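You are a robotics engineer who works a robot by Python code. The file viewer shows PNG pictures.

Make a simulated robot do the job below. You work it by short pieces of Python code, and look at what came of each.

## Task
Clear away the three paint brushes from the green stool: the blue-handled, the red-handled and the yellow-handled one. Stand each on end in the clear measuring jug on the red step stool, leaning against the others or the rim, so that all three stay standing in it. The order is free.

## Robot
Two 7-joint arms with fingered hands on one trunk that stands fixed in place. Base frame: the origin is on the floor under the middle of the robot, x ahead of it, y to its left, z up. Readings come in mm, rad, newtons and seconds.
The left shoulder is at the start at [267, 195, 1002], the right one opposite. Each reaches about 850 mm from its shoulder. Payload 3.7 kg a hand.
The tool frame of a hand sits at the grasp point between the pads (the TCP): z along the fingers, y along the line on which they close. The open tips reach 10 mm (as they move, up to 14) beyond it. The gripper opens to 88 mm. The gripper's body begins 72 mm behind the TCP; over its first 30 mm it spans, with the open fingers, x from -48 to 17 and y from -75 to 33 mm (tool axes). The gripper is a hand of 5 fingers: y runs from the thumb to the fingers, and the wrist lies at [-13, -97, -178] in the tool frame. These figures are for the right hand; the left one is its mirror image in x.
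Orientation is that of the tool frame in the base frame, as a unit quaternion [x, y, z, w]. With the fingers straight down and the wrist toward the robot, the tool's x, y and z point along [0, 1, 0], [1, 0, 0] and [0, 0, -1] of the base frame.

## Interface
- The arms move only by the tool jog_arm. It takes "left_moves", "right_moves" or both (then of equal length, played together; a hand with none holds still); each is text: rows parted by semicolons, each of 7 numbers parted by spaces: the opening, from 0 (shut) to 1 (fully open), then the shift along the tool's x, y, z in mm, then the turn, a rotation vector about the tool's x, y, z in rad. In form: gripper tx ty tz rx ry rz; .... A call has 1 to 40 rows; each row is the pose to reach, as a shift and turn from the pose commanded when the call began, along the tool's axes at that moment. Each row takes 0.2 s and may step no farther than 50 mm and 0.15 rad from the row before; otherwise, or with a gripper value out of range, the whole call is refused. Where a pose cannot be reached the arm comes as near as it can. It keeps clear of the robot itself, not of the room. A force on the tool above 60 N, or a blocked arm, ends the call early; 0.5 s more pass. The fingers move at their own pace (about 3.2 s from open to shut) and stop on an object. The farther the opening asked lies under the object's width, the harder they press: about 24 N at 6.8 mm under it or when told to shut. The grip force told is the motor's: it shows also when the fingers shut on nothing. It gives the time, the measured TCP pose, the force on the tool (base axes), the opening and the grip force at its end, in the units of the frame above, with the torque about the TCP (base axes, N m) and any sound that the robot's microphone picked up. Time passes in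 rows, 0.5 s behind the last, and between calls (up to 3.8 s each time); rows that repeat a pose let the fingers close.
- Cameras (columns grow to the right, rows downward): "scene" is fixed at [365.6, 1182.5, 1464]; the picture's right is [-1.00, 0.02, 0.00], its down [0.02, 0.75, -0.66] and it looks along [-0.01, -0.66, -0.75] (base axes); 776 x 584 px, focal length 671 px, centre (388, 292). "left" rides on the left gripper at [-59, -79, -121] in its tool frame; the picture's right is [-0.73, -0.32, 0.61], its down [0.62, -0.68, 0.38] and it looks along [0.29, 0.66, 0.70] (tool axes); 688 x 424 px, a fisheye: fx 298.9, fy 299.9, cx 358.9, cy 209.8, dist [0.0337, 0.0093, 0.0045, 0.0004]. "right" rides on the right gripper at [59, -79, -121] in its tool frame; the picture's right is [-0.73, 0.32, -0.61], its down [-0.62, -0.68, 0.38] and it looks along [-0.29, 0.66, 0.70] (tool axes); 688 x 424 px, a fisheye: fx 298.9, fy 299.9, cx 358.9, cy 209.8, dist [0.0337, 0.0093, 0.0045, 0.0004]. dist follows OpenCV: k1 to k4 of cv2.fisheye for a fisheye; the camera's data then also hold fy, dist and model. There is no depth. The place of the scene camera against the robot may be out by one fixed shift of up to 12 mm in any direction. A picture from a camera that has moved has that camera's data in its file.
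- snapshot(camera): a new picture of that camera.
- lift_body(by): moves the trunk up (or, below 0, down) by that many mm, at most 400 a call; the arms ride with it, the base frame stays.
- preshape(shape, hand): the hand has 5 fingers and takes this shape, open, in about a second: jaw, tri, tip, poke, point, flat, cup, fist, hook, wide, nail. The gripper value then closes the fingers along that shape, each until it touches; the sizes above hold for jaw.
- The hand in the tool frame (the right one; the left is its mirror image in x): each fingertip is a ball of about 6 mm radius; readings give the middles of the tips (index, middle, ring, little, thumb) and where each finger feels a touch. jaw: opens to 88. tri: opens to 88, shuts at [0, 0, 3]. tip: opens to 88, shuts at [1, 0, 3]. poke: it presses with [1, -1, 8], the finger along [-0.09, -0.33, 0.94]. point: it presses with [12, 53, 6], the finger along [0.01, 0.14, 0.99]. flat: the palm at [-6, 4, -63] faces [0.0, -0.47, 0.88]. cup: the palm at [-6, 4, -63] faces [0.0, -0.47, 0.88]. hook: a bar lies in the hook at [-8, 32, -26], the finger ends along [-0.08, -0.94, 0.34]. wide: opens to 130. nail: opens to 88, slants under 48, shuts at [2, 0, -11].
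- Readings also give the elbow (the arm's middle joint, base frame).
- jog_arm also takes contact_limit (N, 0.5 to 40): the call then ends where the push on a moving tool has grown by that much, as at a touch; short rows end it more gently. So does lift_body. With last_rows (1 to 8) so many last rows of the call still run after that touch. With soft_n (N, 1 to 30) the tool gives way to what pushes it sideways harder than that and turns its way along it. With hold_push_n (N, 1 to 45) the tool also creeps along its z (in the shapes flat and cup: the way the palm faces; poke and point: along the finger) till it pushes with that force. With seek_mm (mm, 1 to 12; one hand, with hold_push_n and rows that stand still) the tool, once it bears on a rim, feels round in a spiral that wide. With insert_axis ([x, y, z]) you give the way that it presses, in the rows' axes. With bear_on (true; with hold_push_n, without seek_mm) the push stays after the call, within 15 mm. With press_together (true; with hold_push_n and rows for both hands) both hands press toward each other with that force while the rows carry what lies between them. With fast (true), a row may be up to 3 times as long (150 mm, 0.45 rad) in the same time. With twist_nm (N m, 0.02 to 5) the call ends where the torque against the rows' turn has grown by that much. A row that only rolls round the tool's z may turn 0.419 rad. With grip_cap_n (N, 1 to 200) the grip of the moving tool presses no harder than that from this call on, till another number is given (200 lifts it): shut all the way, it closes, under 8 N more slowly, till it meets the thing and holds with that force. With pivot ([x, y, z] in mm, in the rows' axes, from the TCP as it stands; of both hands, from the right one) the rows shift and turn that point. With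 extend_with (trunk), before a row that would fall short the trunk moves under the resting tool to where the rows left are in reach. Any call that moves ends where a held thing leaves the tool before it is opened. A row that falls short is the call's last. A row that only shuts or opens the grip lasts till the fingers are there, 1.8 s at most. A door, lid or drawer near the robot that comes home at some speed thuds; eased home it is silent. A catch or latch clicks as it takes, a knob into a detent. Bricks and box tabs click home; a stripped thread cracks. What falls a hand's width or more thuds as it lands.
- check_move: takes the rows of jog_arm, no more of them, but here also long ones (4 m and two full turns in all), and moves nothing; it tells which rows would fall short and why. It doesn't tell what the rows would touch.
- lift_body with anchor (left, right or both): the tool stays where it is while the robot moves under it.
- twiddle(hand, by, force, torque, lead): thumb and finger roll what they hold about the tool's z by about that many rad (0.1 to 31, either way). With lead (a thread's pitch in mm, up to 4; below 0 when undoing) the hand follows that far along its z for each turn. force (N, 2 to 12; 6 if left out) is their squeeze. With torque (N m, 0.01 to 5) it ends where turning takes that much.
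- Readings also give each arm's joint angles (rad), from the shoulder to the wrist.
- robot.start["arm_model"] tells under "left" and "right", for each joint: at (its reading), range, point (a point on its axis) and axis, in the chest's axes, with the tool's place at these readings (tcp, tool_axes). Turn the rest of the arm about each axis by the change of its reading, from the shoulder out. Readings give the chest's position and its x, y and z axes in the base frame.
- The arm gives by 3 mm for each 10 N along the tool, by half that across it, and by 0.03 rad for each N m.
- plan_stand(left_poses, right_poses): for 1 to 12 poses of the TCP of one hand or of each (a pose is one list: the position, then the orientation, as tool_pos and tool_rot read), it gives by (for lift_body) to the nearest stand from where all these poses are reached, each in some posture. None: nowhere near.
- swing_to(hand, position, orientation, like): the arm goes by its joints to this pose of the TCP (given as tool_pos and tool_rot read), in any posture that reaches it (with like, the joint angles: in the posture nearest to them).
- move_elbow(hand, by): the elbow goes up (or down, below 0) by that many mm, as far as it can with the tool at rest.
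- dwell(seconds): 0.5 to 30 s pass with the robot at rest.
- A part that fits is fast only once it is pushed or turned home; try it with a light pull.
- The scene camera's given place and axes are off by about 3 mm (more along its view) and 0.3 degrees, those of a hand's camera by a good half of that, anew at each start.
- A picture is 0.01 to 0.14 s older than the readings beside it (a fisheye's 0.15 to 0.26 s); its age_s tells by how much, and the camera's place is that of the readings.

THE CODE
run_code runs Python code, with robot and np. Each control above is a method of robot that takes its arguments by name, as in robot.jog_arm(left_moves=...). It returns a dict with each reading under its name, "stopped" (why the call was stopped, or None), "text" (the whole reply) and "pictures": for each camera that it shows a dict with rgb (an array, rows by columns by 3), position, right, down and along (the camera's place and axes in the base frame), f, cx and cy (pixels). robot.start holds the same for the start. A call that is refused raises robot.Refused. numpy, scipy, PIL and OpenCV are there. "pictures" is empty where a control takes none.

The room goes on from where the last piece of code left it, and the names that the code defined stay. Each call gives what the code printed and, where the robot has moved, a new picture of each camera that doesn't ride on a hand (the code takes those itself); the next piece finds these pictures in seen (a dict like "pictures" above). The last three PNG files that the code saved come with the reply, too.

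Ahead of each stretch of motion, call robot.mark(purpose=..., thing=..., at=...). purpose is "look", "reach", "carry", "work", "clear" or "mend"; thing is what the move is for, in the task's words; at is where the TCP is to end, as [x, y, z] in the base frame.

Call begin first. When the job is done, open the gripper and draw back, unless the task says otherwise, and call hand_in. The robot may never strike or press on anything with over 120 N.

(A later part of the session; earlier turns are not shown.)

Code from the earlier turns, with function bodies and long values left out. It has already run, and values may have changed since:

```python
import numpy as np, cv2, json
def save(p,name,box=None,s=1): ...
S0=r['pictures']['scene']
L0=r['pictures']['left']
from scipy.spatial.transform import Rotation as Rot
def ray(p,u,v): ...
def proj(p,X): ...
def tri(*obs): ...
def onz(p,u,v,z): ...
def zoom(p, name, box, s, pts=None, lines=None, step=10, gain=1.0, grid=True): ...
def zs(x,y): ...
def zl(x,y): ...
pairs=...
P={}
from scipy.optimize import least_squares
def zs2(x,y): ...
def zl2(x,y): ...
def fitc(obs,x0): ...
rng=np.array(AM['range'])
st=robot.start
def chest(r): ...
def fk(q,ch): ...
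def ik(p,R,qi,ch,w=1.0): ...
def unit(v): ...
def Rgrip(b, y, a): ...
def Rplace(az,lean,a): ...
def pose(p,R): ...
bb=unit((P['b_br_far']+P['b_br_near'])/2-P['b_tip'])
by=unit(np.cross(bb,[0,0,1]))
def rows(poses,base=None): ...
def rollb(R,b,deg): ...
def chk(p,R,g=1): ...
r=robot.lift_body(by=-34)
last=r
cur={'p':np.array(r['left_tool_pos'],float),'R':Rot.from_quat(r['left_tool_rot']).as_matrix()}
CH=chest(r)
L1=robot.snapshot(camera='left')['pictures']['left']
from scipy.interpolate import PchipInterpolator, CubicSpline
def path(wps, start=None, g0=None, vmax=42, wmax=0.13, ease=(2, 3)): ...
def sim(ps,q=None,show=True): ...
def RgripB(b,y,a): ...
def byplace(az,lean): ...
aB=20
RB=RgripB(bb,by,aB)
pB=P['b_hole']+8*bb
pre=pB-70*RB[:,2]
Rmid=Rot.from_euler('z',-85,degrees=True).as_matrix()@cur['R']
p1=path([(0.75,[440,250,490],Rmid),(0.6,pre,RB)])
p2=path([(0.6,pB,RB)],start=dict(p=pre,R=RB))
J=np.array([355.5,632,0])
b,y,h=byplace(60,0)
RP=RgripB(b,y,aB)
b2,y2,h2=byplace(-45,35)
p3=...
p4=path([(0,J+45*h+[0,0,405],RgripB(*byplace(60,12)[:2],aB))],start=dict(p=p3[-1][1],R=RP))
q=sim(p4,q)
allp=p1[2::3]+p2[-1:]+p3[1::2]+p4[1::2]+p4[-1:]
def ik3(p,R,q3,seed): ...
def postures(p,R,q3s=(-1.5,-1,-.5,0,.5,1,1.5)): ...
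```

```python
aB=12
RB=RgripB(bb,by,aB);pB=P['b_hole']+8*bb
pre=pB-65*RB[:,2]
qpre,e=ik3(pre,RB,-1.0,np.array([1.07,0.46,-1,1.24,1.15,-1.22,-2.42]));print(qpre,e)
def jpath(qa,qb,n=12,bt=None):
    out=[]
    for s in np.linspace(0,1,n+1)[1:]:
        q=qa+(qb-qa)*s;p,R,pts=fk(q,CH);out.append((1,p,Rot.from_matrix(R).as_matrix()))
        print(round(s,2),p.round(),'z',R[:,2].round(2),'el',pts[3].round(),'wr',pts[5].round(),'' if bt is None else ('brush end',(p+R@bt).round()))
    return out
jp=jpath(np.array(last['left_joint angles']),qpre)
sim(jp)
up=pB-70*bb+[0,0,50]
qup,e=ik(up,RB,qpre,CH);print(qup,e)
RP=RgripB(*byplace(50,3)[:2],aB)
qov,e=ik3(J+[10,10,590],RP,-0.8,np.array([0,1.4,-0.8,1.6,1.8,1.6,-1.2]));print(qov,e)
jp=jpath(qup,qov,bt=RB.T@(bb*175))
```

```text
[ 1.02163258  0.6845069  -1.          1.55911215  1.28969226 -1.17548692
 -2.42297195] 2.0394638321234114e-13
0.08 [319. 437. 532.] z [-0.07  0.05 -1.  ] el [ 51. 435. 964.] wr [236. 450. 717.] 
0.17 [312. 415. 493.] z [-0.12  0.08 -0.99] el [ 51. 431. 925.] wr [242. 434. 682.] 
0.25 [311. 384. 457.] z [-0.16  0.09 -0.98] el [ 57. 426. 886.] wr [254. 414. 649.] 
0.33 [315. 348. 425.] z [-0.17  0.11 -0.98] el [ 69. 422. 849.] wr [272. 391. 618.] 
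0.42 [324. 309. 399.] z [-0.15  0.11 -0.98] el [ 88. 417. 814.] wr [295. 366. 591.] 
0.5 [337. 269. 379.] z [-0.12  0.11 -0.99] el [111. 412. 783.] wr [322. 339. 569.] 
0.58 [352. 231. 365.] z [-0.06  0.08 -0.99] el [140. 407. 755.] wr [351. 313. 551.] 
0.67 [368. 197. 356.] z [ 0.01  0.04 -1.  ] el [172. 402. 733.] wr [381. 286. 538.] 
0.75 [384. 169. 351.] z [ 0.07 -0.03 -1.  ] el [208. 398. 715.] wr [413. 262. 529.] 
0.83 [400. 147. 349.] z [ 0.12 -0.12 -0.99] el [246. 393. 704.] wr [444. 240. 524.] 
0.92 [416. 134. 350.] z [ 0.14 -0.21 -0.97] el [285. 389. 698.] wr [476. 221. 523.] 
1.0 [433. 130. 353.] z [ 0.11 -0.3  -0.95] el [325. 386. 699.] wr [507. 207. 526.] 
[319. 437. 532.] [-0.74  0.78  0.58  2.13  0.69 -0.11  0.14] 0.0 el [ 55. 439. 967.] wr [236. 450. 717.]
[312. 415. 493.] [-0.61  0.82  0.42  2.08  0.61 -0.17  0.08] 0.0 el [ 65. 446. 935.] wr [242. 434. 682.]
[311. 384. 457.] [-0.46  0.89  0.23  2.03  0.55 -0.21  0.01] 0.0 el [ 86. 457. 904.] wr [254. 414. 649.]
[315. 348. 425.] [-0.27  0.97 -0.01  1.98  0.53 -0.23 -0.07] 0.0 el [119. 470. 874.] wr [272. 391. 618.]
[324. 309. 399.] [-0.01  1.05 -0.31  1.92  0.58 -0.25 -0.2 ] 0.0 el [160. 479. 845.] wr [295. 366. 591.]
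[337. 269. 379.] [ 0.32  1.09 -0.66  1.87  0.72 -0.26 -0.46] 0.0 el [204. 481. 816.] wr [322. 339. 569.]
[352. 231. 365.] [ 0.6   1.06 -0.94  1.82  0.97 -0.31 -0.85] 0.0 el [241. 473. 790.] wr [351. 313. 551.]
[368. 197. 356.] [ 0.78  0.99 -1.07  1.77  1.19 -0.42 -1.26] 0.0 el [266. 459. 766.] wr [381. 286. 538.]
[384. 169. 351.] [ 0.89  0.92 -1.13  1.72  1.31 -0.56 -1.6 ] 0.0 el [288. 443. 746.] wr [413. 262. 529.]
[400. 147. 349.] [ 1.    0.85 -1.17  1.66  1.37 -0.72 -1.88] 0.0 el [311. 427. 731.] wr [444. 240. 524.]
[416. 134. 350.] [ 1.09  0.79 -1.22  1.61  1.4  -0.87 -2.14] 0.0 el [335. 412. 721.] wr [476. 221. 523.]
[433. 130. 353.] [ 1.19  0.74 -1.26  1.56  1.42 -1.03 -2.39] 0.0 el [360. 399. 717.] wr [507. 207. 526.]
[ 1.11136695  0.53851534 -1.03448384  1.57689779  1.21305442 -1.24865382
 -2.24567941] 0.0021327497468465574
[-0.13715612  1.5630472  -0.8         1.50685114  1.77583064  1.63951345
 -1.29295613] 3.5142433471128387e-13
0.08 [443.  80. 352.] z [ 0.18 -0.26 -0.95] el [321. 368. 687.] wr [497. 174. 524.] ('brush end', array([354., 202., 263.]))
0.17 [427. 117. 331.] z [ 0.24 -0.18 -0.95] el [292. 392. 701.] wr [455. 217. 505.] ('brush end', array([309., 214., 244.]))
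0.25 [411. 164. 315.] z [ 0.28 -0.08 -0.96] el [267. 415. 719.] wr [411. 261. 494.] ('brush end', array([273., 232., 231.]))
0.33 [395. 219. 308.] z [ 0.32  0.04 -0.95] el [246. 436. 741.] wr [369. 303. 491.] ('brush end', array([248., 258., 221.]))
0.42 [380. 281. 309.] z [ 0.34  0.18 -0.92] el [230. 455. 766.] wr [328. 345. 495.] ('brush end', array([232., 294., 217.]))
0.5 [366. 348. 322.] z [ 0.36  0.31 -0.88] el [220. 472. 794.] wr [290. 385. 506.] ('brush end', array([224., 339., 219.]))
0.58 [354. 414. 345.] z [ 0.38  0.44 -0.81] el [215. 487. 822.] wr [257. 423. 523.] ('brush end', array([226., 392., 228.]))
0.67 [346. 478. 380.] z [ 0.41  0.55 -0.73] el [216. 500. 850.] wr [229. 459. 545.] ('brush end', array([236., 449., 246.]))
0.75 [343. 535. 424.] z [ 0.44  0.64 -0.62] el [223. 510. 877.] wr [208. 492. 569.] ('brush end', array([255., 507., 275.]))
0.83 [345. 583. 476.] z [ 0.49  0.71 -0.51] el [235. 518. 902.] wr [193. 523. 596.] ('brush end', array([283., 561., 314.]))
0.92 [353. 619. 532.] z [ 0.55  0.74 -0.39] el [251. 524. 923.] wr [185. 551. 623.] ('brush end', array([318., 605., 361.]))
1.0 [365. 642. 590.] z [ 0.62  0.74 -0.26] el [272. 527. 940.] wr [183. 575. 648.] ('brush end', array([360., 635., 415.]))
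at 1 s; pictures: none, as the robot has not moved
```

```python
def yawR(deg,R): return Rot.from_euler('z',deg,degrees=True).as_matrix()@R
p1=path([(0.8,[375,340,425],yawR(-52,cur['R'])),(0.65,[415,200,372],yawR(-112,cur['R'])),(0.55,pre,RB)],wmax=0.145)
print(len(p1));q=sim(p1)
print(robot.check_move(left_moves=rows(p1))['text'])
p2=path([(0.6,pB,RB)],start=dict(p=pre,R=RB));q=sim(p2,q)
print(np.degrees(np.arctan2(by[1],by[0]))-90,np.degrees(np.arccos(-bb[2])))
p3=path([(0,pB+[8,0,85],RgripB(*byplace(-69,50)[:2],aB)),(0,[460,260,490],RgripB(*byplace(-35,20)[:2],aB)),(0,[430,470,580],RgripB(*byplace(15,6)[:2],aB)),(0,J+[10,10,585],RP)],start=dict(p=pB,R=RB));print(len(p3));q=sim(p3,q)
h=byplace(50,12)[2]
p4=path([(0,J+42*h+[0,0,405],RgripB(*byplace(50,11)[:2],aB))],start=dict(p=p3[-1][1],R=RP));q=sim(p4,q)
allp=p1[2::3]+p2[-1:]+p3[1::2]+p4[1::2]+p4[-1:]
print(len(allp),robot.check_move(left_moves=rows(allp))['text'])
```

```text
23
[334. 444. 565.] [-0.87  0.8   0.69  2.17  0.77 -0.01  0.2 ] 0.0 el [ 64. 446. 997.] wr [238. 461. 743.]
[338. 434. 546.] [-0.83  0.86  0.63  2.13  0.74  0.02  0.16] 0.0 el [ 79. 459. 985.] wr [245. 460. 724.]
[345. 419. 520.] [-0.76  0.97  0.52  2.07  0.69  0.06  0.12] 0.0 el [104. 477. 966.] wr [256. 458. 698.]
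[352. 403. 494.] [-0.67  1.07  0.38  2.01  0.65  0.09  0.08] 0.0 el [131. 491. 946.] wr [269. 454. 672.]
[358. 386. 471.] [-0.53  1.16  0.21  1.95  0.61  0.12  0.05] 0.0 el [160. 502. 926.] wr [283. 448. 649.]
[365. 369. 450.] [-0.33  1.24 -0.02  1.9   0.56  0.13  0.04] 0.0 el [189. 510. 908.] wr [299. 440. 628.]
[372. 350. 432.] [-0.04  1.3  -0.33  1.86  0.46  0.13  0.07] 0.0 el [218. 513. 891.] wr [317. 430. 610.]
[378. 331. 419.] [ 0.32  1.33 -0.7   1.84  0.3   0.12  0.17] 0.0 el [246. 514. 877.] wr [335. 418. 597.]
[384. 311. 410.] [ 0.72  1.34 -1.12  1.82  0.1   0.11  0.33] 0.0 el [275. 512. 865.] wr [353. 403. 588.]
[390. 291. 401.] [ 1.12  1.3  -1.53  1.8  -0.08  0.11  0.47] 0.0 el [306. 508. 855.] wr [372. 387. 579.]
[396. 272. 394.] [ 1.44  1.24 -1.87  1.79 -0.2   0.1   0.55] 0.0 el [341. 500. 847.] wr [391. 369. 572.]
[401. 253. 388.] [ 1.66  1.15 -2.12  1.77 -0.26  0.1   0.6 ] 0.0 el [378. 488. 840.] wr [410. 350. 566.]
[406. 235. 382.] [ 1.81  1.04 -2.29  1.76 -0.3   0.1   0.63] 0.0 el [415. 470. 834.] wr [428. 329. 560.]
[410. 217. 377.] [ 1.91  0.92 -2.42  1.74 -0.32  0.11  0.65] 0.0 el [450. 448. 830.] wr [446. 308. 555.]
[415. 201. 372.] [ 1.97  0.8  -2.51  1.71 -0.34  0.13  0.66] 0.0 el [482. 422. 827.] wr [463. 285. 550.]
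[419. 186. 368.] [ 2.01  0.7  -2.57  1.68 -0.37  0.15  0.66] 0.0 el [505. 396. 823.] wr [476. 265. 545.]
[422. 172. 364.] [ 2.01  0.64 -2.57  1.66 -0.5   0.19  0.71] 0.0 el [515. 381. 818.] wr [486. 248. 541.]
[425. 160. 360.] [ 2.01  0.6  -2.56  1.63 -0.55  0.23  0.65] 0.0 el [522. 368. 814.] wr [493. 235. 537.]
[428. 150. 358.] [ 2.    0.57 -2.55  1.61 -0.59  0.26  0.59] 0.0 el [525. 359. 809.] wr [498. 225. 533.]
[430. 141. 356.] [ 1.99  0.55 -2.53  1.59 -0.64  0.3   0.51] 0.0 el [526. 354. 805.] wr [502. 216. 530.]
[432. 135. 354.] [ 1.98  0.54 -2.52  1.57 -0.68  0.33  0.45] 0.0 el [526. 350. 802.] wr [505. 211. 528.]
[432. 131. 354.] [ 1.97  0.53 -2.51  1.56 -0.7   0.35  0.4 ] 0.0 el [526. 349. 800.] wr [506. 208. 526.]
[433. 130. 353.] [ 1.97  0.53 -2.5   1.56 -0.71  0.36  0.38] 0.0 el [526. 348. 799.] wr [507. 207. 526.]
every row is in reach
left fingertips at the last pose, as now bent (base frame): [[386.0, 118.0, 349.0], [390.0, 104.0, 352.0], [394.0, 93.0, 360.0], [399.0, 87.0, 379.0], [480.0, 148.0, 351.0]]
[434. 126. 342.] [ 1.93  0.51 -2.47  1.5  -0.7   0.37  0.36] 0.0 el [522. 342. 789.] wr [509. 203. 514.]
[437. 118. 318.] [ 1.85  0.48 -2.42  1.39 -0.68  0.42  0.32] 0.0 el [513. 330. 768.] wr [512. 195. 491.]
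[439. 113. 301.] [ 1.79  0.45 -2.38  1.29 -0.67  0.45  0.29] 0.0 el [505. 319. 753.] wr [514. 190. 473.]
[440. 110. 292.] [ 1.77  0.43 -2.36  1.24 -0.66  0.47  0.27] 0.0 el [500. 313. 745.] wr [515. 187. 464.]
-69.34113871353684 59.0102633175445
23
[442. 110. 306.] [ 1.8   0.46 -2.36  1.3  -0.67  0.46  0.27] 0.0 el [504. 323. 755.] wr [515. 190. 476.]
[444. 110. 333.] [ 1.85  0.52 -2.37  1.42 -0.68  0.44  0.26] 0.0 el [509. 343. 773.] wr [516. 198. 500.]
[448. 110. 373.] [ 1.93  0.62 -2.36  1.59 -0.7   0.4   0.23] 0.0 el [509. 372. 800.] wr [514. 211. 537.]
[452. 120. 407.] [ 1.95  0.78 -2.32  1.74 -0.73  0.34  0.16] 0.0 el [488. 412. 820.] wr [499. 237. 566.]
[454. 141. 427.] [ 1.87  0.95 -2.2   1.8  -0.69  0.34  0.02] 0.0 el [446. 450. 829.] wr [482. 272. 580.]
[456. 165. 443.] [ 1.72  1.09 -2.03  1.83 -0.58  0.38 -0.18] 0.0 el [400. 478. 836.] wr [463. 308. 587.]
[458. 191. 457.] [ 1.55  1.2  -1.84  1.83 -0.39  0.44 -0.43] 0.0 el [362. 495. 846.] wr [444. 343. 590.]
[459. 219. 470.] [ 1.4   1.28 -1.7   1.81 -0.16  0.52 -0.68] 0.0 el [335. 505. 858.] wr [425. 377. 592.]
[460. 248. 484.] [ 1.29  1.34 -1.63  1.78  0.06  0.64 -0.89] 0.0 el [318. 512. 871.] wr [405. 410. 593.]
[460. 279. 501.] [ 1.22  1.4  -1.6   1.75  0.25  0.76 -1.04] 0.0 el [307. 518. 887.] wr [384. 440. 599.]
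[458. 308. 518.] [ 1.16  1.46 -1.6   1.75  0.42  0.87 -1.17] 0.0 el [298. 522. 904.] wr [360. 462. 607.]
[454. 336. 534.] [ 1.12  1.51 -1.61  1.76  0.59  0.96 -1.29] 0.0 el [291. 525. 919.] wr [336. 478. 617.]
[450. 363. 548.] [ 1.08  1.55 -1.64  1.76  0.73  1.05 -1.39] 0.0 el [287. 527. 932.] wr [313. 490. 627.]
[446. 390. 561.] [ 1.05  1.58 -1.67  1.77  0.87  1.14 -1.47] 0.0 el [283. 528. 942.] wr [291. 499. 635.]
[440. 419. 571.] [ 1.03  1.6  -1.7   1.77  0.99  1.23 -1.52] 0.0 el [281. 528. 950.] wr [272. 507. 642.]
[434. 449. 578.] [ 1.01  1.61 -1.73  1.75  1.11  1.32 -1.54] 0.0 el [279. 529. 953.] wr [255. 514. 646.]
[427. 482. 581.] [ 0.99  1.61 -1.76  1.72  1.22  1.4  -1.53] 0.0 el [278. 529. 953.] wr [240. 524. 647.]
[417. 517. 582.] [ 0.97  1.6  -1.78  1.68  1.34  1.48 -1.5 ] 0.0 el [277. 528. 950.] wr [226. 535. 646.]
[404. 552. 584.] [ 0.95  1.59 -1.81  1.63  1.46  1.55 -1.45] 0.0 el [276. 528. 946.] wr [211. 546. 645.]
[389. 588. 584.] [ 0.93  1.57 -1.83  1.57  1.59  1.61 -1.4 ] 0.0 el [275. 528. 941.] wr [198. 557. 644.]
[378. 615. 585.] [ 0.92  1.56 -1.84  1.53  1.69  1.64 -1.35] 0.0 el [275. 527. 938.] wr [190. 566. 643.]
[370. 633. 585.] [ 0.91  1.55 -1.85  1.5   1.75  1.65 -1.31] 0.0 el [274. 527. 935.] wr [185. 572. 643.]
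[366. 642. 585.] [ 0.9   1.55 -1.85  1.49  1.79  1.65 -1.29] 0.0 el [274. 527. 934.] wr [183. 575. 643.]
[367. 644. 572.] [ 0.91  1.51 -1.85  1.44  1.8   1.63 -1.27] 0.0 el [274. 525. 922.] wr [185. 577. 632.]
[369. 647. 545.] [ 0.91  1.44 -1.84  1.35  1.81  1.6  -1.24] 0.0 el [273. 521. 899.] wr [188. 582. 608.]
[373. 652. 505.] [ 0.91  1.33 -1.84  1.18  1.83  1.55 -1.16] 0.0 el [272. 511. 862.] wr [193. 588. 573.]
[377. 657. 465.] [ 0.9   1.2  -1.84  0.97  1.85  1.5  -1.07] 0.0 el [270. 494. 821.] wr [198. 595. 539.]
[380. 660. 435.] [ 0.88  1.08 -1.84  0.76  1.86  1.45 -0.97] 0.0 el [266. 474. 787.] wr [202. 600. 512.]
[382. 663. 415.] [ 0.86  0.97 -1.84  0.57  1.86  1.42 -0.87] 0.0 el [260. 453. 759.] wr [205. 603. 495.]
[382. 664. 405.] [ 0.84  0.89 -1.84  0.41  1.86  1.39 -0.79] 0.0 el [254. 435. 739.] wr [206. 605. 486.]
23 every row is in reach
left fingertips at the last pose, as now bent (base frame): [[420.0, 634.0, 400.0], [425.0, 638.0, 412.0], [427.0, 640.0, 426.0], [419.0, 634.0, 444.0], [345.0, 698.0, 405.0]]
at 1 s; pictures: scene
```

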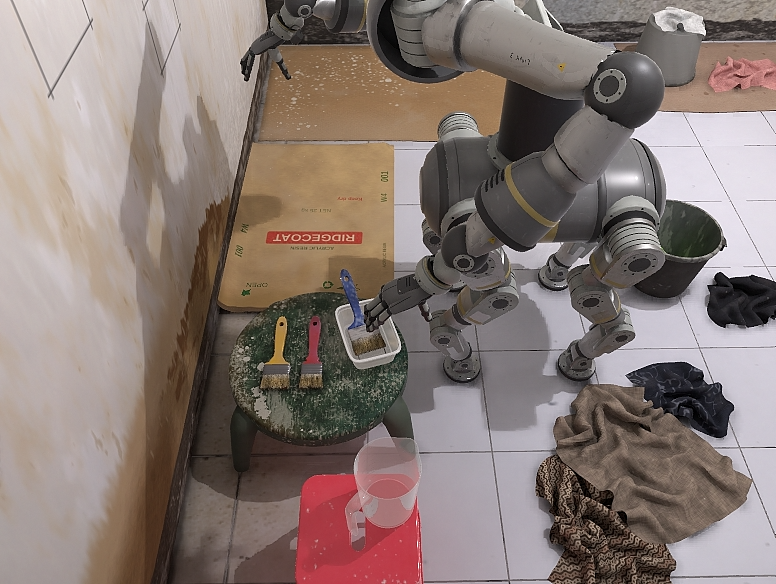

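```python
def go(ps,**kw):
    global last
    r=robot.jog_arm(left_moves=rows(ps),**kw);last=r
    if r['stopped']:
        cur['p']=np.array(r['left_tool_pos'],float);cur['R']=Rot.from_quat(r['left_tool_rot']).as_matrix()
    else:
        cur['p']=np.array(ps[-1][1],float);cur['R']=ps[-1][2]
    cur['g']=ps[-1][0]
    show(r)
    print('err',(np.array(r['left_tool_pos'])-ps[-1][1]).round(1),Rot.from_matrix(Rot.from_quat(r['left_tool_rot']).as_matrix()@ps[-1][2].T).as_rotvec().round(3))
    return r
def show(r): print('\n'.join(l for l in r['text'].split('\n') if not l.startswith('right_')))
def snap(c='left'): return robot.snapshot(camera=c)['pictures'][c]
p1=path([(0.8,[368,335,425],yawR(-46,cur['R'])),(0.65,[415,200,375],yawR(-112,cur['R'])),(0.52,pre,RB)],wmax=0.145)
q=sim(p1,show=False);print(q.round(2))
t=robot.check_move(left_moves=rows(p1))['text'];print(t)
if t.startswith('every row'):
    robot.mark(purpose='reach',thing='blue-handled paint brush',at=[float(v) for v in pB])
    r=go(p1);print(r['pictures'].keys())
    L2=snap();save(L2,'l.png',None,2)
```

```text
[ 1.97  0.54 -2.49  1.56 -0.73  0.36  0.39]
every row is in reach
left fingertips at the last pose, as now bent (base frame): [[386.0, 118.0, 349.0], [390.0, 104.0, 352.0], [394.0, 93.0, 360.0], [399.0, 87.0, 379.0], [480.0, 148.0, 351.0]]
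time: 6.3
left_tool_pos: [435.1, 130.3, 351.5]
left_tool_rot: [0.811, -0.561, 0.136, 0.091]
left_wrist_force: [0.3, -0.2, -0.4]
left_ft_torque: [0.0, 0.0, 0.03]
left_gripper_width: 45.5
left_grip_force: 0.1
left_shape: jaw
left_fingertips: [[-4.6, 28.5, 3.5], [8.3, 29.1, 5.0], [23.0, 29.7, -0.5], [35.9, 30.6, -11.0], [-0.6, -29.1, 2.9]]
left_joint angles: [1.883, 0.604, -2.346, 1.546, -0.977, 0.44, 0.557]
left_elbow: [503.6, 364.9, 791.1]
left joints allow a turn about the tool's z of: [2.269, -2.094]
trunk travel left (down, up): [0.0, 416.0]
chest position: [268.3, -0.3, 986.8]
chest axes: [[0.6018, -0.0002, -0.7987], [0.0001, 1.0, -0.0002], [0.7987, 0.0001, 0.6018]]
err [ 2.2  0.8 -2. ] [ 0.004 -0.004  0.001]
dict_keys([])
at 6 s; pictures: scene, l.png
```

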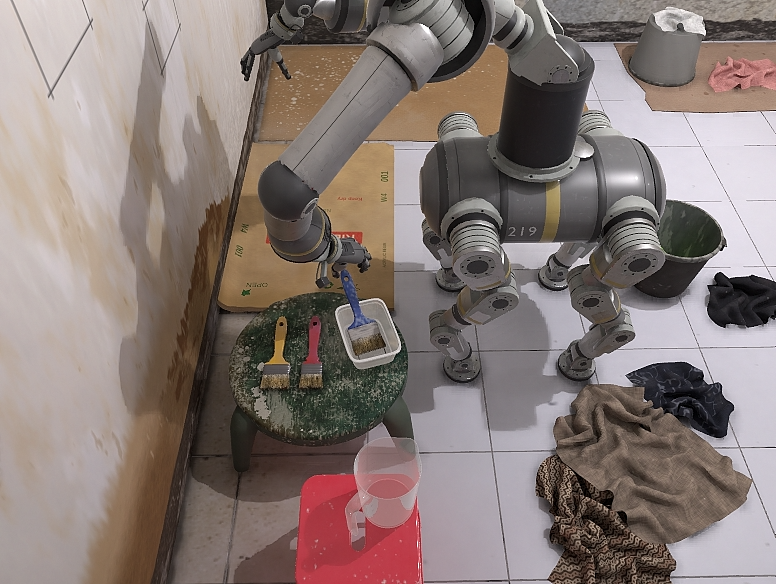

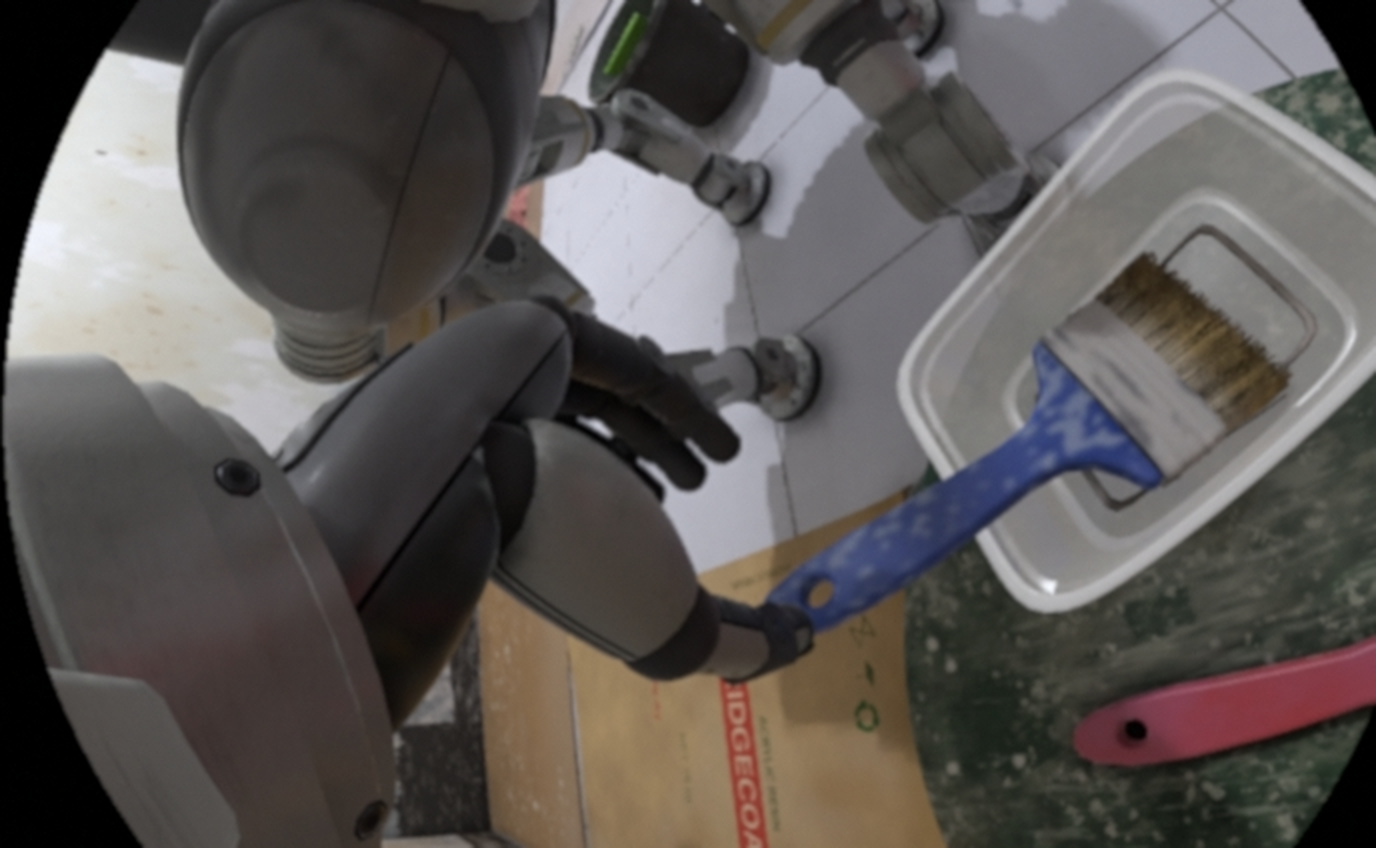

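```python
r=robot.snapshot(camera='left');print(r['text']);L2=r['pictures']['left'];print(L2['position'])
zoom(L2,'a.png',(370,110,660,340),4.5,pts=[P[k] for k in P if k[0]=='b'],gain=1.4)
zoom(L2,'b.png',(440,290,688,424),5,pts=[P[k] for k in P if k[0] in 'rs'],gain=1.6)
S2=seen['scene']
def tips(r): 
    R=Rot.from_quat(r['left_tool_rot']).as_matrix();return np.array(r['left_tool_pos'])+np.array(r['left_fingertips'])@R.T
zoom(S2,'c.png',(300,225,410,375),8,pts=tips(last),gain=1.4)
```

```text
taken
[474.5 248.5 446.6]
at 6 s; pictures: a.png, b.png, c.png
```

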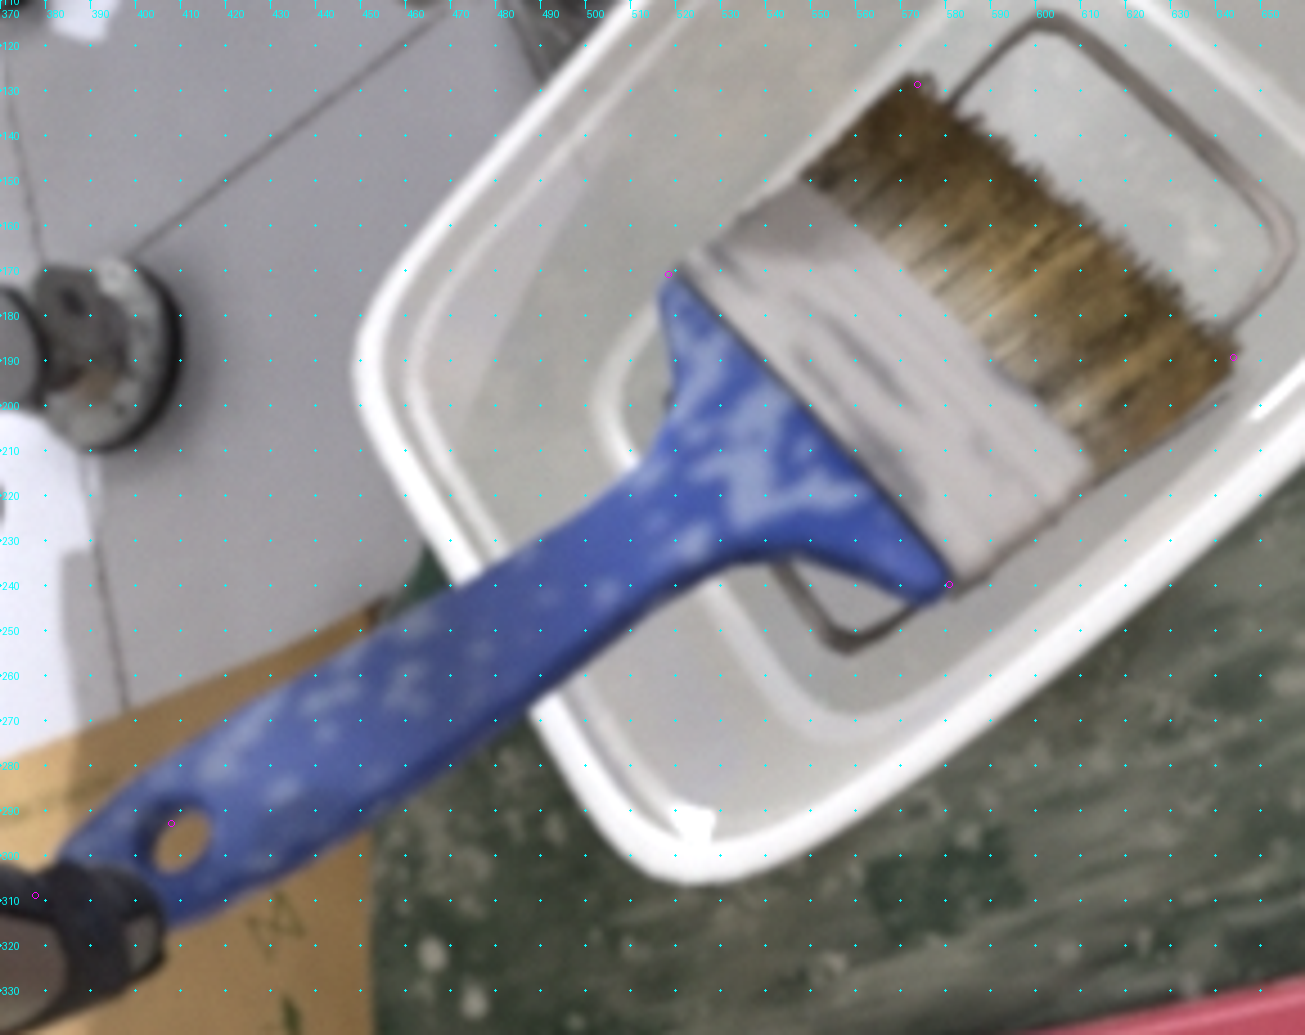

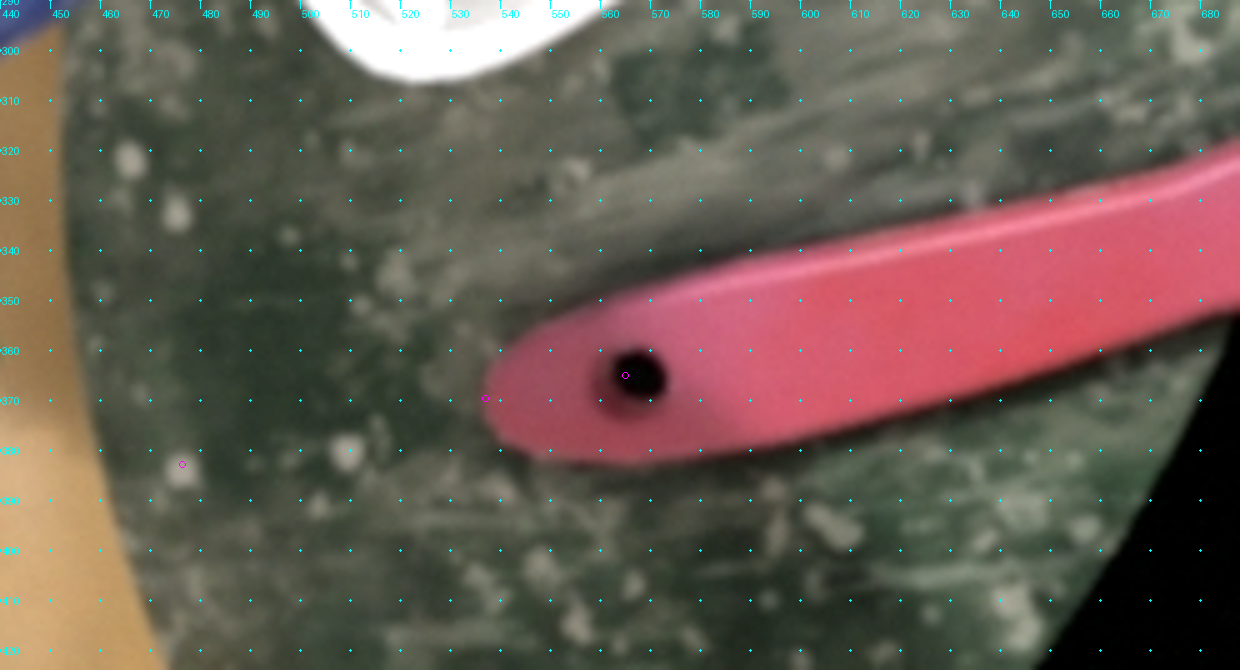

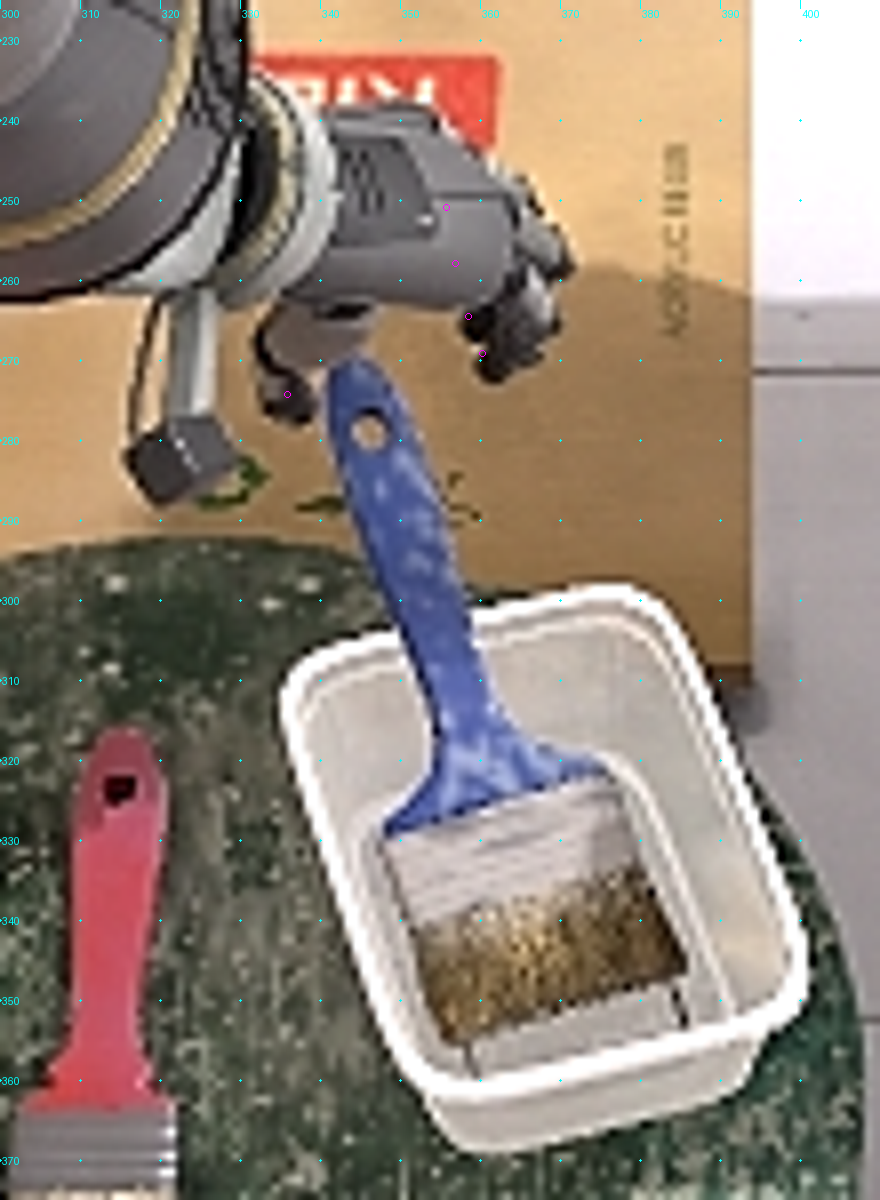

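```python
def a2(x,y): return (L2,370+x/4.5,110+y/4.5)
def b2_(x,y): return (L2,440+x/5,290+y/5)
OB={k:[zs(*a),zl(*b)] for k,(a,b) in pairs.items() if 'br_' not in k}
OB['b_hole']=[zs(769,151),zl(1013,155),a2(181,840)]
OB['b_fer_top_near'].append(a2(673,264));OB['b_fer_top_far'].append(a2(953,590))
OB['r_hole'].append(b2_(638,376));OB['spot1'].append(b2_(182,472))
OB['spot4']=[zs(710,305),b2_(130,160)];OB['spot5']=[zs(672,323),b2_(177,214)];OB['spot6']=[zs(511,388),b2_(348,453),zl(770,218)]
OB['recyc'].append((L2,867/2,716/2))
OB['rs1']=[zs2(183,683),zl2(424,212)];OB['rs2']=[zs2(680,443),zl2(714,438)]
KN=[(tips(last)[4],(S0,300+291/8,225+401/8),1.0),(tips(last)[0],(S0,300+488/8,225+365/8),1.0),(tips(last)[0],(L2,722/2,444/2),1.5),(tips(last)[1],(L2,688/2,473/2),1.5)]
def corr(p,x):
    q=dict(p);C=np.stack([p['right'],p['down'],p['along']],1)
    if p.get('model')=='fisheye': t=C@x[6:9];C=C@Rot.from_rotvec(x[9:12]).as_matrix()
    else: t=x[0:3];C=C@Rot.from_rotvec(x[3:6]).as_matrix()
    q['position']=p['position']+t;q['right'],q['down'],q['along']=C.T
    return q
def BA(verbose=True):
    global XC,PB
    keys=list(OB);X0=np.concatenate([tri(*OB[k])[0] for k in keys])
    def f(x):
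        res=[x[0:3]/7,x[3:6]/0.004,x[6:9]/1.3,x[9:12]/0.0025]
        for i,k in enumerate(keys):
            sg=1.0 if ('fer' in k or 'tip' in k) else 0.5
            for p,u,v in OB[k]: res.append((proj(corr(p,x),x[12+3*i:15+3*i])[0]-[u,v])/sg/(1 if p.get('model') else 0.6))
        for X,(p,u,v),sg in KN: res.append((proj(corr(p,x),X)[0]-[u,v])/sg)
        return np.concatenate(res)
    s=least_squares(f,np.r_[np.zeros(12),X0],x_scale='jac');XC=s.x[:12];PB={k:s.x[12+3*i:15+3*i] for i,k in enumerate(keys)}
    print(XC.round(4),'rms',np.sqrt(np.mean(s.fun**2)))
    if verbose:
        for k in keys: print(k,PB[k].round(1),[np.round(proj(corr(p,XC),PB[k])[0]-[u,v],1).tolist() for p,u,v in OB[k]])
        print(s.fun[-2*len(KN):].round(1))
BA()
```

```text
[ 2.5500e-01 -5.9020e-01  7.3330e-01  8.0000e-04 -1.6000e-03 -6.0000e-04
 -2.6330e-01  1.3725e+00  5.2870e-01  4.0000e-04 -4.0000e-04 -1.1000e-03] rms 0.3156050462173356
y_hole [602.4 168.6 210.6] [[0.0, 0.0], [0.0, -0.0]]
y_tip [602.1 143.2 209.7] [[-0.0, -0.1], [-0.0, 0.2]]
y_fer_top_far [630.7 286.4 209.7] [[0.2, 0.3], [-0.0, -0.8]]
y_fer_top_near [574.2 286.  208.3] [[0.1, 0.1], [-0.0, -0.3]]
y_fer_bot_far [631.5 315.2 212.8] [[0.1, 0.1], [-0.0, -0.3]]
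y_fer_bot_near [572.3 315.2 213.4] [[0.0, 0.0], [-0.0, -0.1]]
r_hole [522.3 169.1 211.2] [[0.2, 0.0], [-0.5, 0.5], [-0.2, 0.2]]
r_tip [522.6 144.3 210.9] [[-0.0, -0.0], [-0.0, 0.0]]
r_fer_top_far [545.9 285.9 209.3] [[0.1, 0.1], [-0.0, -0.3]]
r_fer_top_near [500.8 286.9 212.2] [[-0.1, -0.1], [0.0, 0.3]]
r_fer_bot_far [546.8 313.4 209.3] [[0.1, 0.1], [-0.0, -0.4]]
r_fer_bot_near [498.8 315.5 213.9] [[-0.0, -0.0], [0.0, 0.0]]
b_hole [445.8  99.7 291.8] [[-0.0, 0.1], [0.1, -0.2], [0.0, -0.1]]
b_tip [452.3  82.8 308.1] [[0.0, 0.1], [0.0, -0.2]]
b_fer_top_far [442.3 209.4 235.8] [[-0.1, 0.1], [0.2, -0.3], [0.0, -0.1]]
b_fer_top_near [375.  187.3 238.2] [[-0.0, -0.1], [-0.0, 0.2], [0.0, 0.0]]
spot1 [529.8  78.5 201.8] [[-0.1, -0.1], [0.1, -0.0], [0.2, -0.1]]
spot2 [625.4 105.8 200.2] [[-0.0, -0.0], [-0.0, 0.1]]
recyc [ 518.2 -140.4    7.4] [[0.1, 0.1], [0.0, -0.1], [-0.0, 0.1]]
spot3 [670.1 200.4 199.5] [[-0.0, -0.0], [-0.0, 0.1]]
spot4 [469.4  74.  193.4] [[0.0, -0.0], [0.0, 0.0]]
spot5 [481.5  83.8 196. ] [[-0.2, 0.1], [-0.1, -0.2]]
spot6 [529.5 112.6 200.6] [[-0.1, -0.1], [0.1, -0.1], [0.2, -0.0]]
rs1 [509.  643.6 234. ] [[0.0, 0.0], [-0.0, -0.0]]
rs2 [390.8 585.  234.3] [[-0.0, -0.0], [0.0, 0.1]]
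[ 0.8  0.1  0.5 -0.6 -0.8  1.2  0.8  0.4]
at 6 s; pictures: none, as the robot has not moved
```

```python
Rs=Rot.from_quat(st['left_tool_rot']).as_matrix()
CAMR=np.array([[-0.7265,-0.3213,0.6075],[0.6225,-0.682,0.3839],[0.291,0.657,0.6955]]).T
CAMT=Rs.T@(L0['position']-st['left_tool_pos']);print(CAMT)
def tcp_from_cam(p):
    C=np.stack([p['right'],p['down'],p['along']],1);R=C@CAMR.T;return p['position']-R@CAMT,R
pp,RR=tcp_from_cam(L2);print(pp,pp-cur['p'],Rot.from_matrix(RR@cur['R'].T).as_rotvec())
pp,RR=tcp_from_cam(L1);print(pp)
bb=unit((PB['b_fer_top_far']+PB['b_fer_top_near'])/2-[0,0,1.5]-PB['b_hole']);by=unit(np.cross(bb,[0,0,1]));bn=np.cross(bb,by);print(bb,by,bn)
RB=RgripB(bb,by,aB);pB=PB['b_hole']+12*bb-3.4*bn;print(pB)
```

```text
[ -59.5  -80.  -118.9]
[433.58565318 131.71317022 352.96600193] [ 0.70938991  2.20242191 -0.53340583] [ 0.00330448 -0.00429357  0.00028877]
[332.90568507 450.26842385 573.36514944]
[-0.31073106  0.82538876 -0.47135932] [ 0.93587724  0.35232625 -0.        ] [ 0.16607226 -0.44113446 -0.88194126]
[441.49869857 111.12093661 289.16877038]
at 6 s; pictures: none, as the robot has not moved
```

```python
robot.mark(purpose='reach',thing='blue-handled paint brush',at=[float(v) for v in pB])
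r=go(path([(0.46,pB,RB)],vmax=22,ease=(1,2)))
L3=snap();S3=snap('scene')
zoom(L3,'a.png',(300,100,688,380),3.5,pts=list(tips(r))+[PB['b_hole']],gain=1.5,grid=False)
zoom(S3,'c.png',(300,225,410,375),8,pts=tips(last),gain=1.4,grid=False)
```

```text
time: 7.8
left_tool_pos: [442.2, 111.2, 287.6]
left_tool_rot: [0.814, -0.564, 0.114, 0.079]
left_wrist_force: [-0.1, -0.3, -0.2]
left_ft_torque: [0.01, -0.01, -0.02]
left_gripper_width: 41.1
left_grip_force: 0.0
left_shape: jaw
left_fingertips: [[-4.9, 26.5, 2.8], [8.8, 27.3, 4.0], [23.4, 27.0, -0.7], [35.9, 28.3, -10.9], [0.7, -26.7, 2.8]]
left_joint angles: [1.679, 0.468, -2.169, 1.21, -0.993, 0.578, 0.511]
left_elbow: [482.6, 324.2, 733.3]
left joints allow a turn about the tool's z of: [2.443, -1.92]
trunk travel left (down, up): [0.0, 416.0]
chest position: [270.6, -0.1, 985.8]
chest axes: [[0.5993, 0.0, -0.8005], [0.0, 1.0, 0.0], [0.8005, 0.0, 0.5993]]
err [ 0.7  0.1 -1.6] [ 0.003  0.001 -0.001]
at 8 s; pictures: scene, a.png, c.png
```

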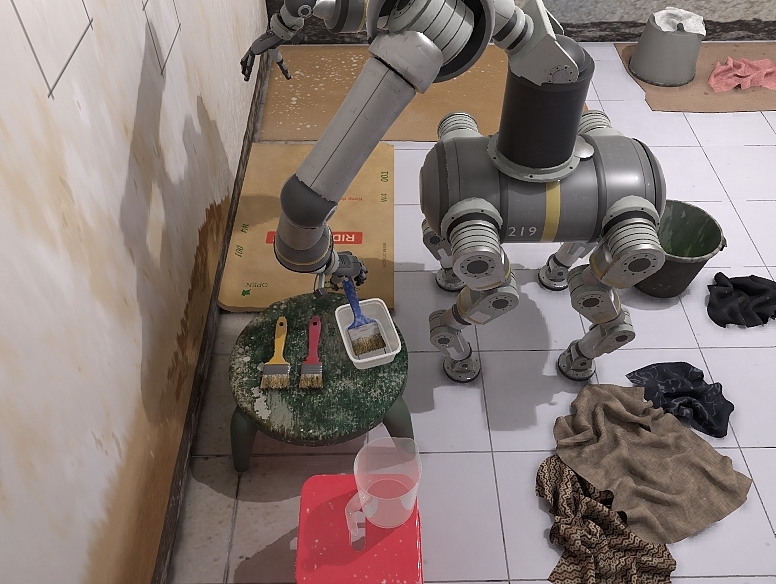

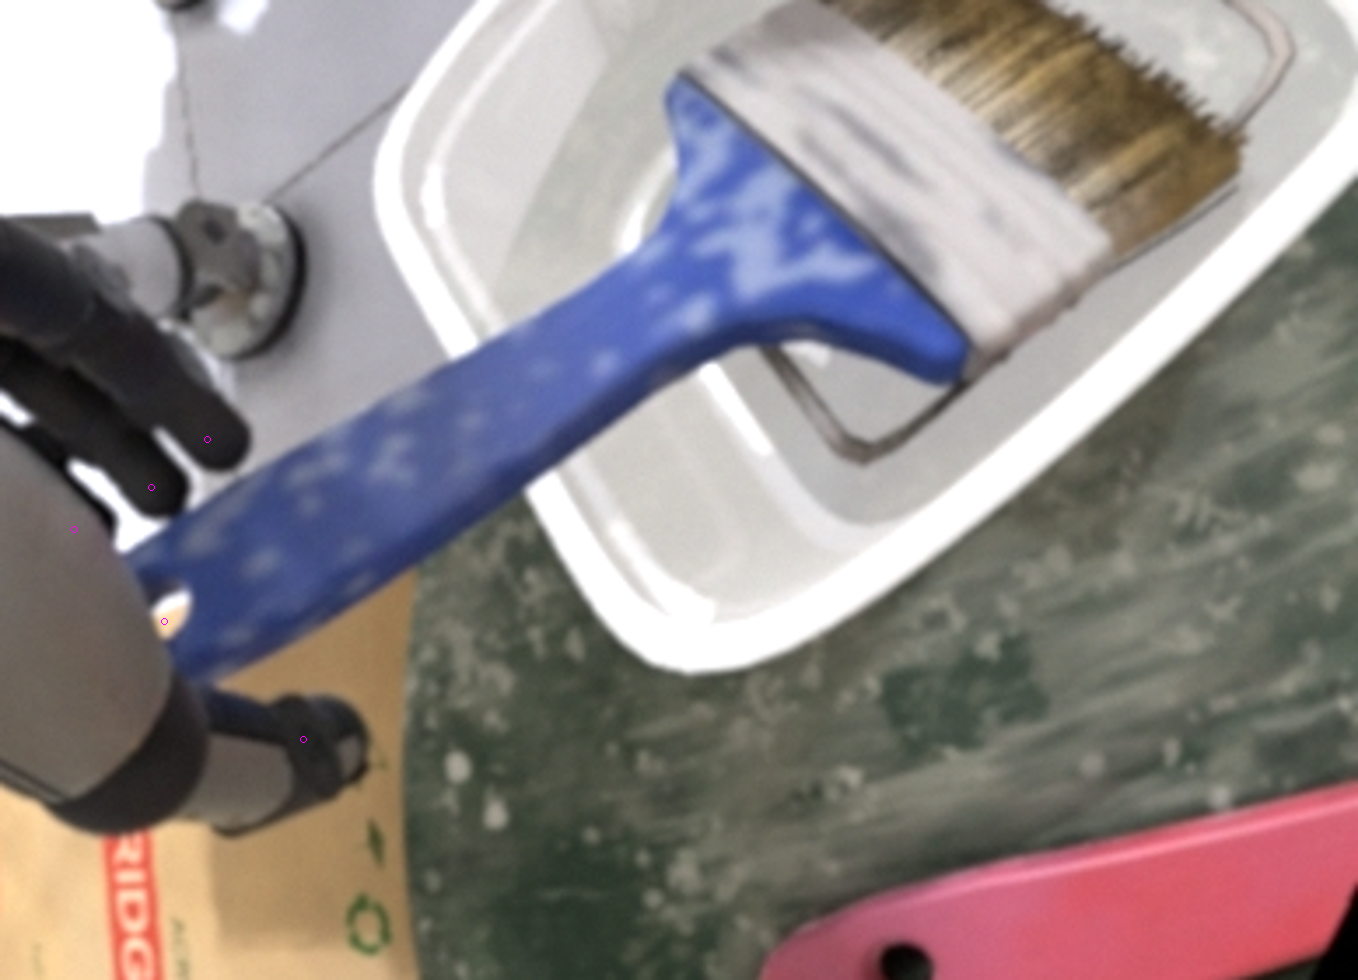

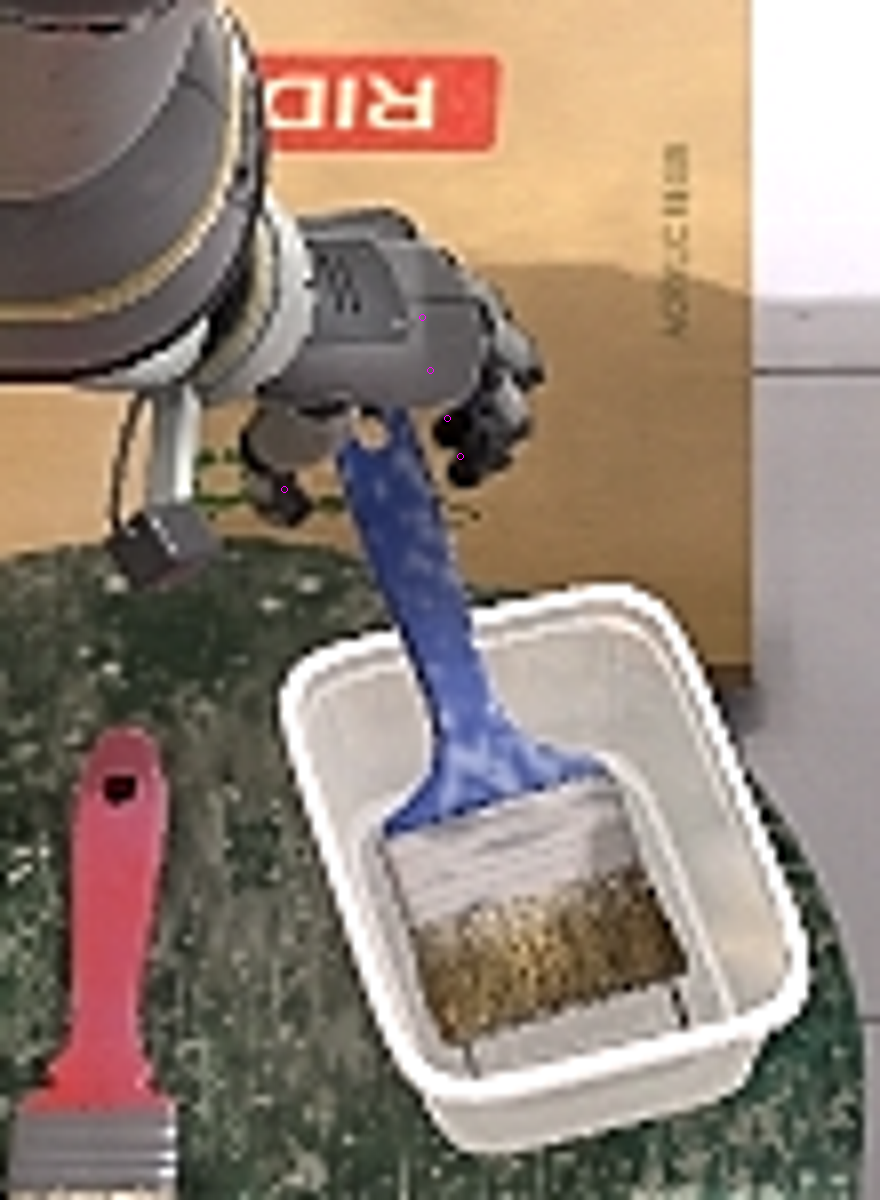

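```python
r=go([(0,cur['p'],cur['R'])],grip_cap_n=20)
L4=snap();S4=snap('scene')
zoom(L4,'a.png',(300,50,688,380),3.2,pts=list(tips(r))+[PB['b_hole'],PB['b_fer_top_far'],PB['b_fer_top_near']],gain=1.4,grid=False)
zoom(S4,'c.png',(300,225,410,375),8,pts=list(tips(r))+[PB['b_hole'],PB['b_fer_top_far'],PB['b_fer_top_near']],gain=1.2,grid=False)
```

```text
time: 9.5
left_tool_pos: [442.0, 112.4, 288.4]
left_tool_rot: [0.814, -0.564, 0.115, 0.078]
left_wrist_force: [0.1, -0.4, -0.4]
left_mean force: [-0.07, -0.06, 0.07]
left_ft_torque: [-0.02, -0.01, 0.01]
left_gripper_width: 18.3
left_grip_force: 20.2
left_shape: jaw
left_fingertips: [[-3.8, 16.1, 2.7], [10.3, 15.4, 2.9], [22.7, 11.9, -0.8], [35.7, 12.0, -11.3], [-1.1, -17.1, 1.6]]
left_touch: [[-6.2, 12.5, 2.2], [8.3, 10.2, 3.2], [21.0, 9.1, 1.0], -, [-1.0, -12.9, 1.3]]
left_joint angles: [1.679, 0.469, -2.169, 1.211, -0.993, 0.578, 0.511]
left_elbow: [479.0, 323.2, 730.8]
left joints allow a turn about the tool's z of: [2.443, -1.92]
trunk travel left (down, up): [0.0, 416.0]
chest position: [270.7, -0.1, 985.8]
chest axes: [[0.5993, 0.0, -0.8006], [0.0, 1.0, 0.0], [0.8006, 0.0, 0.5993]]
err [ 0.5  1.3 -0.8] [ 0.003 -0.002 -0.001]
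at 9 s; pictures: scene, a.png, c.png
```

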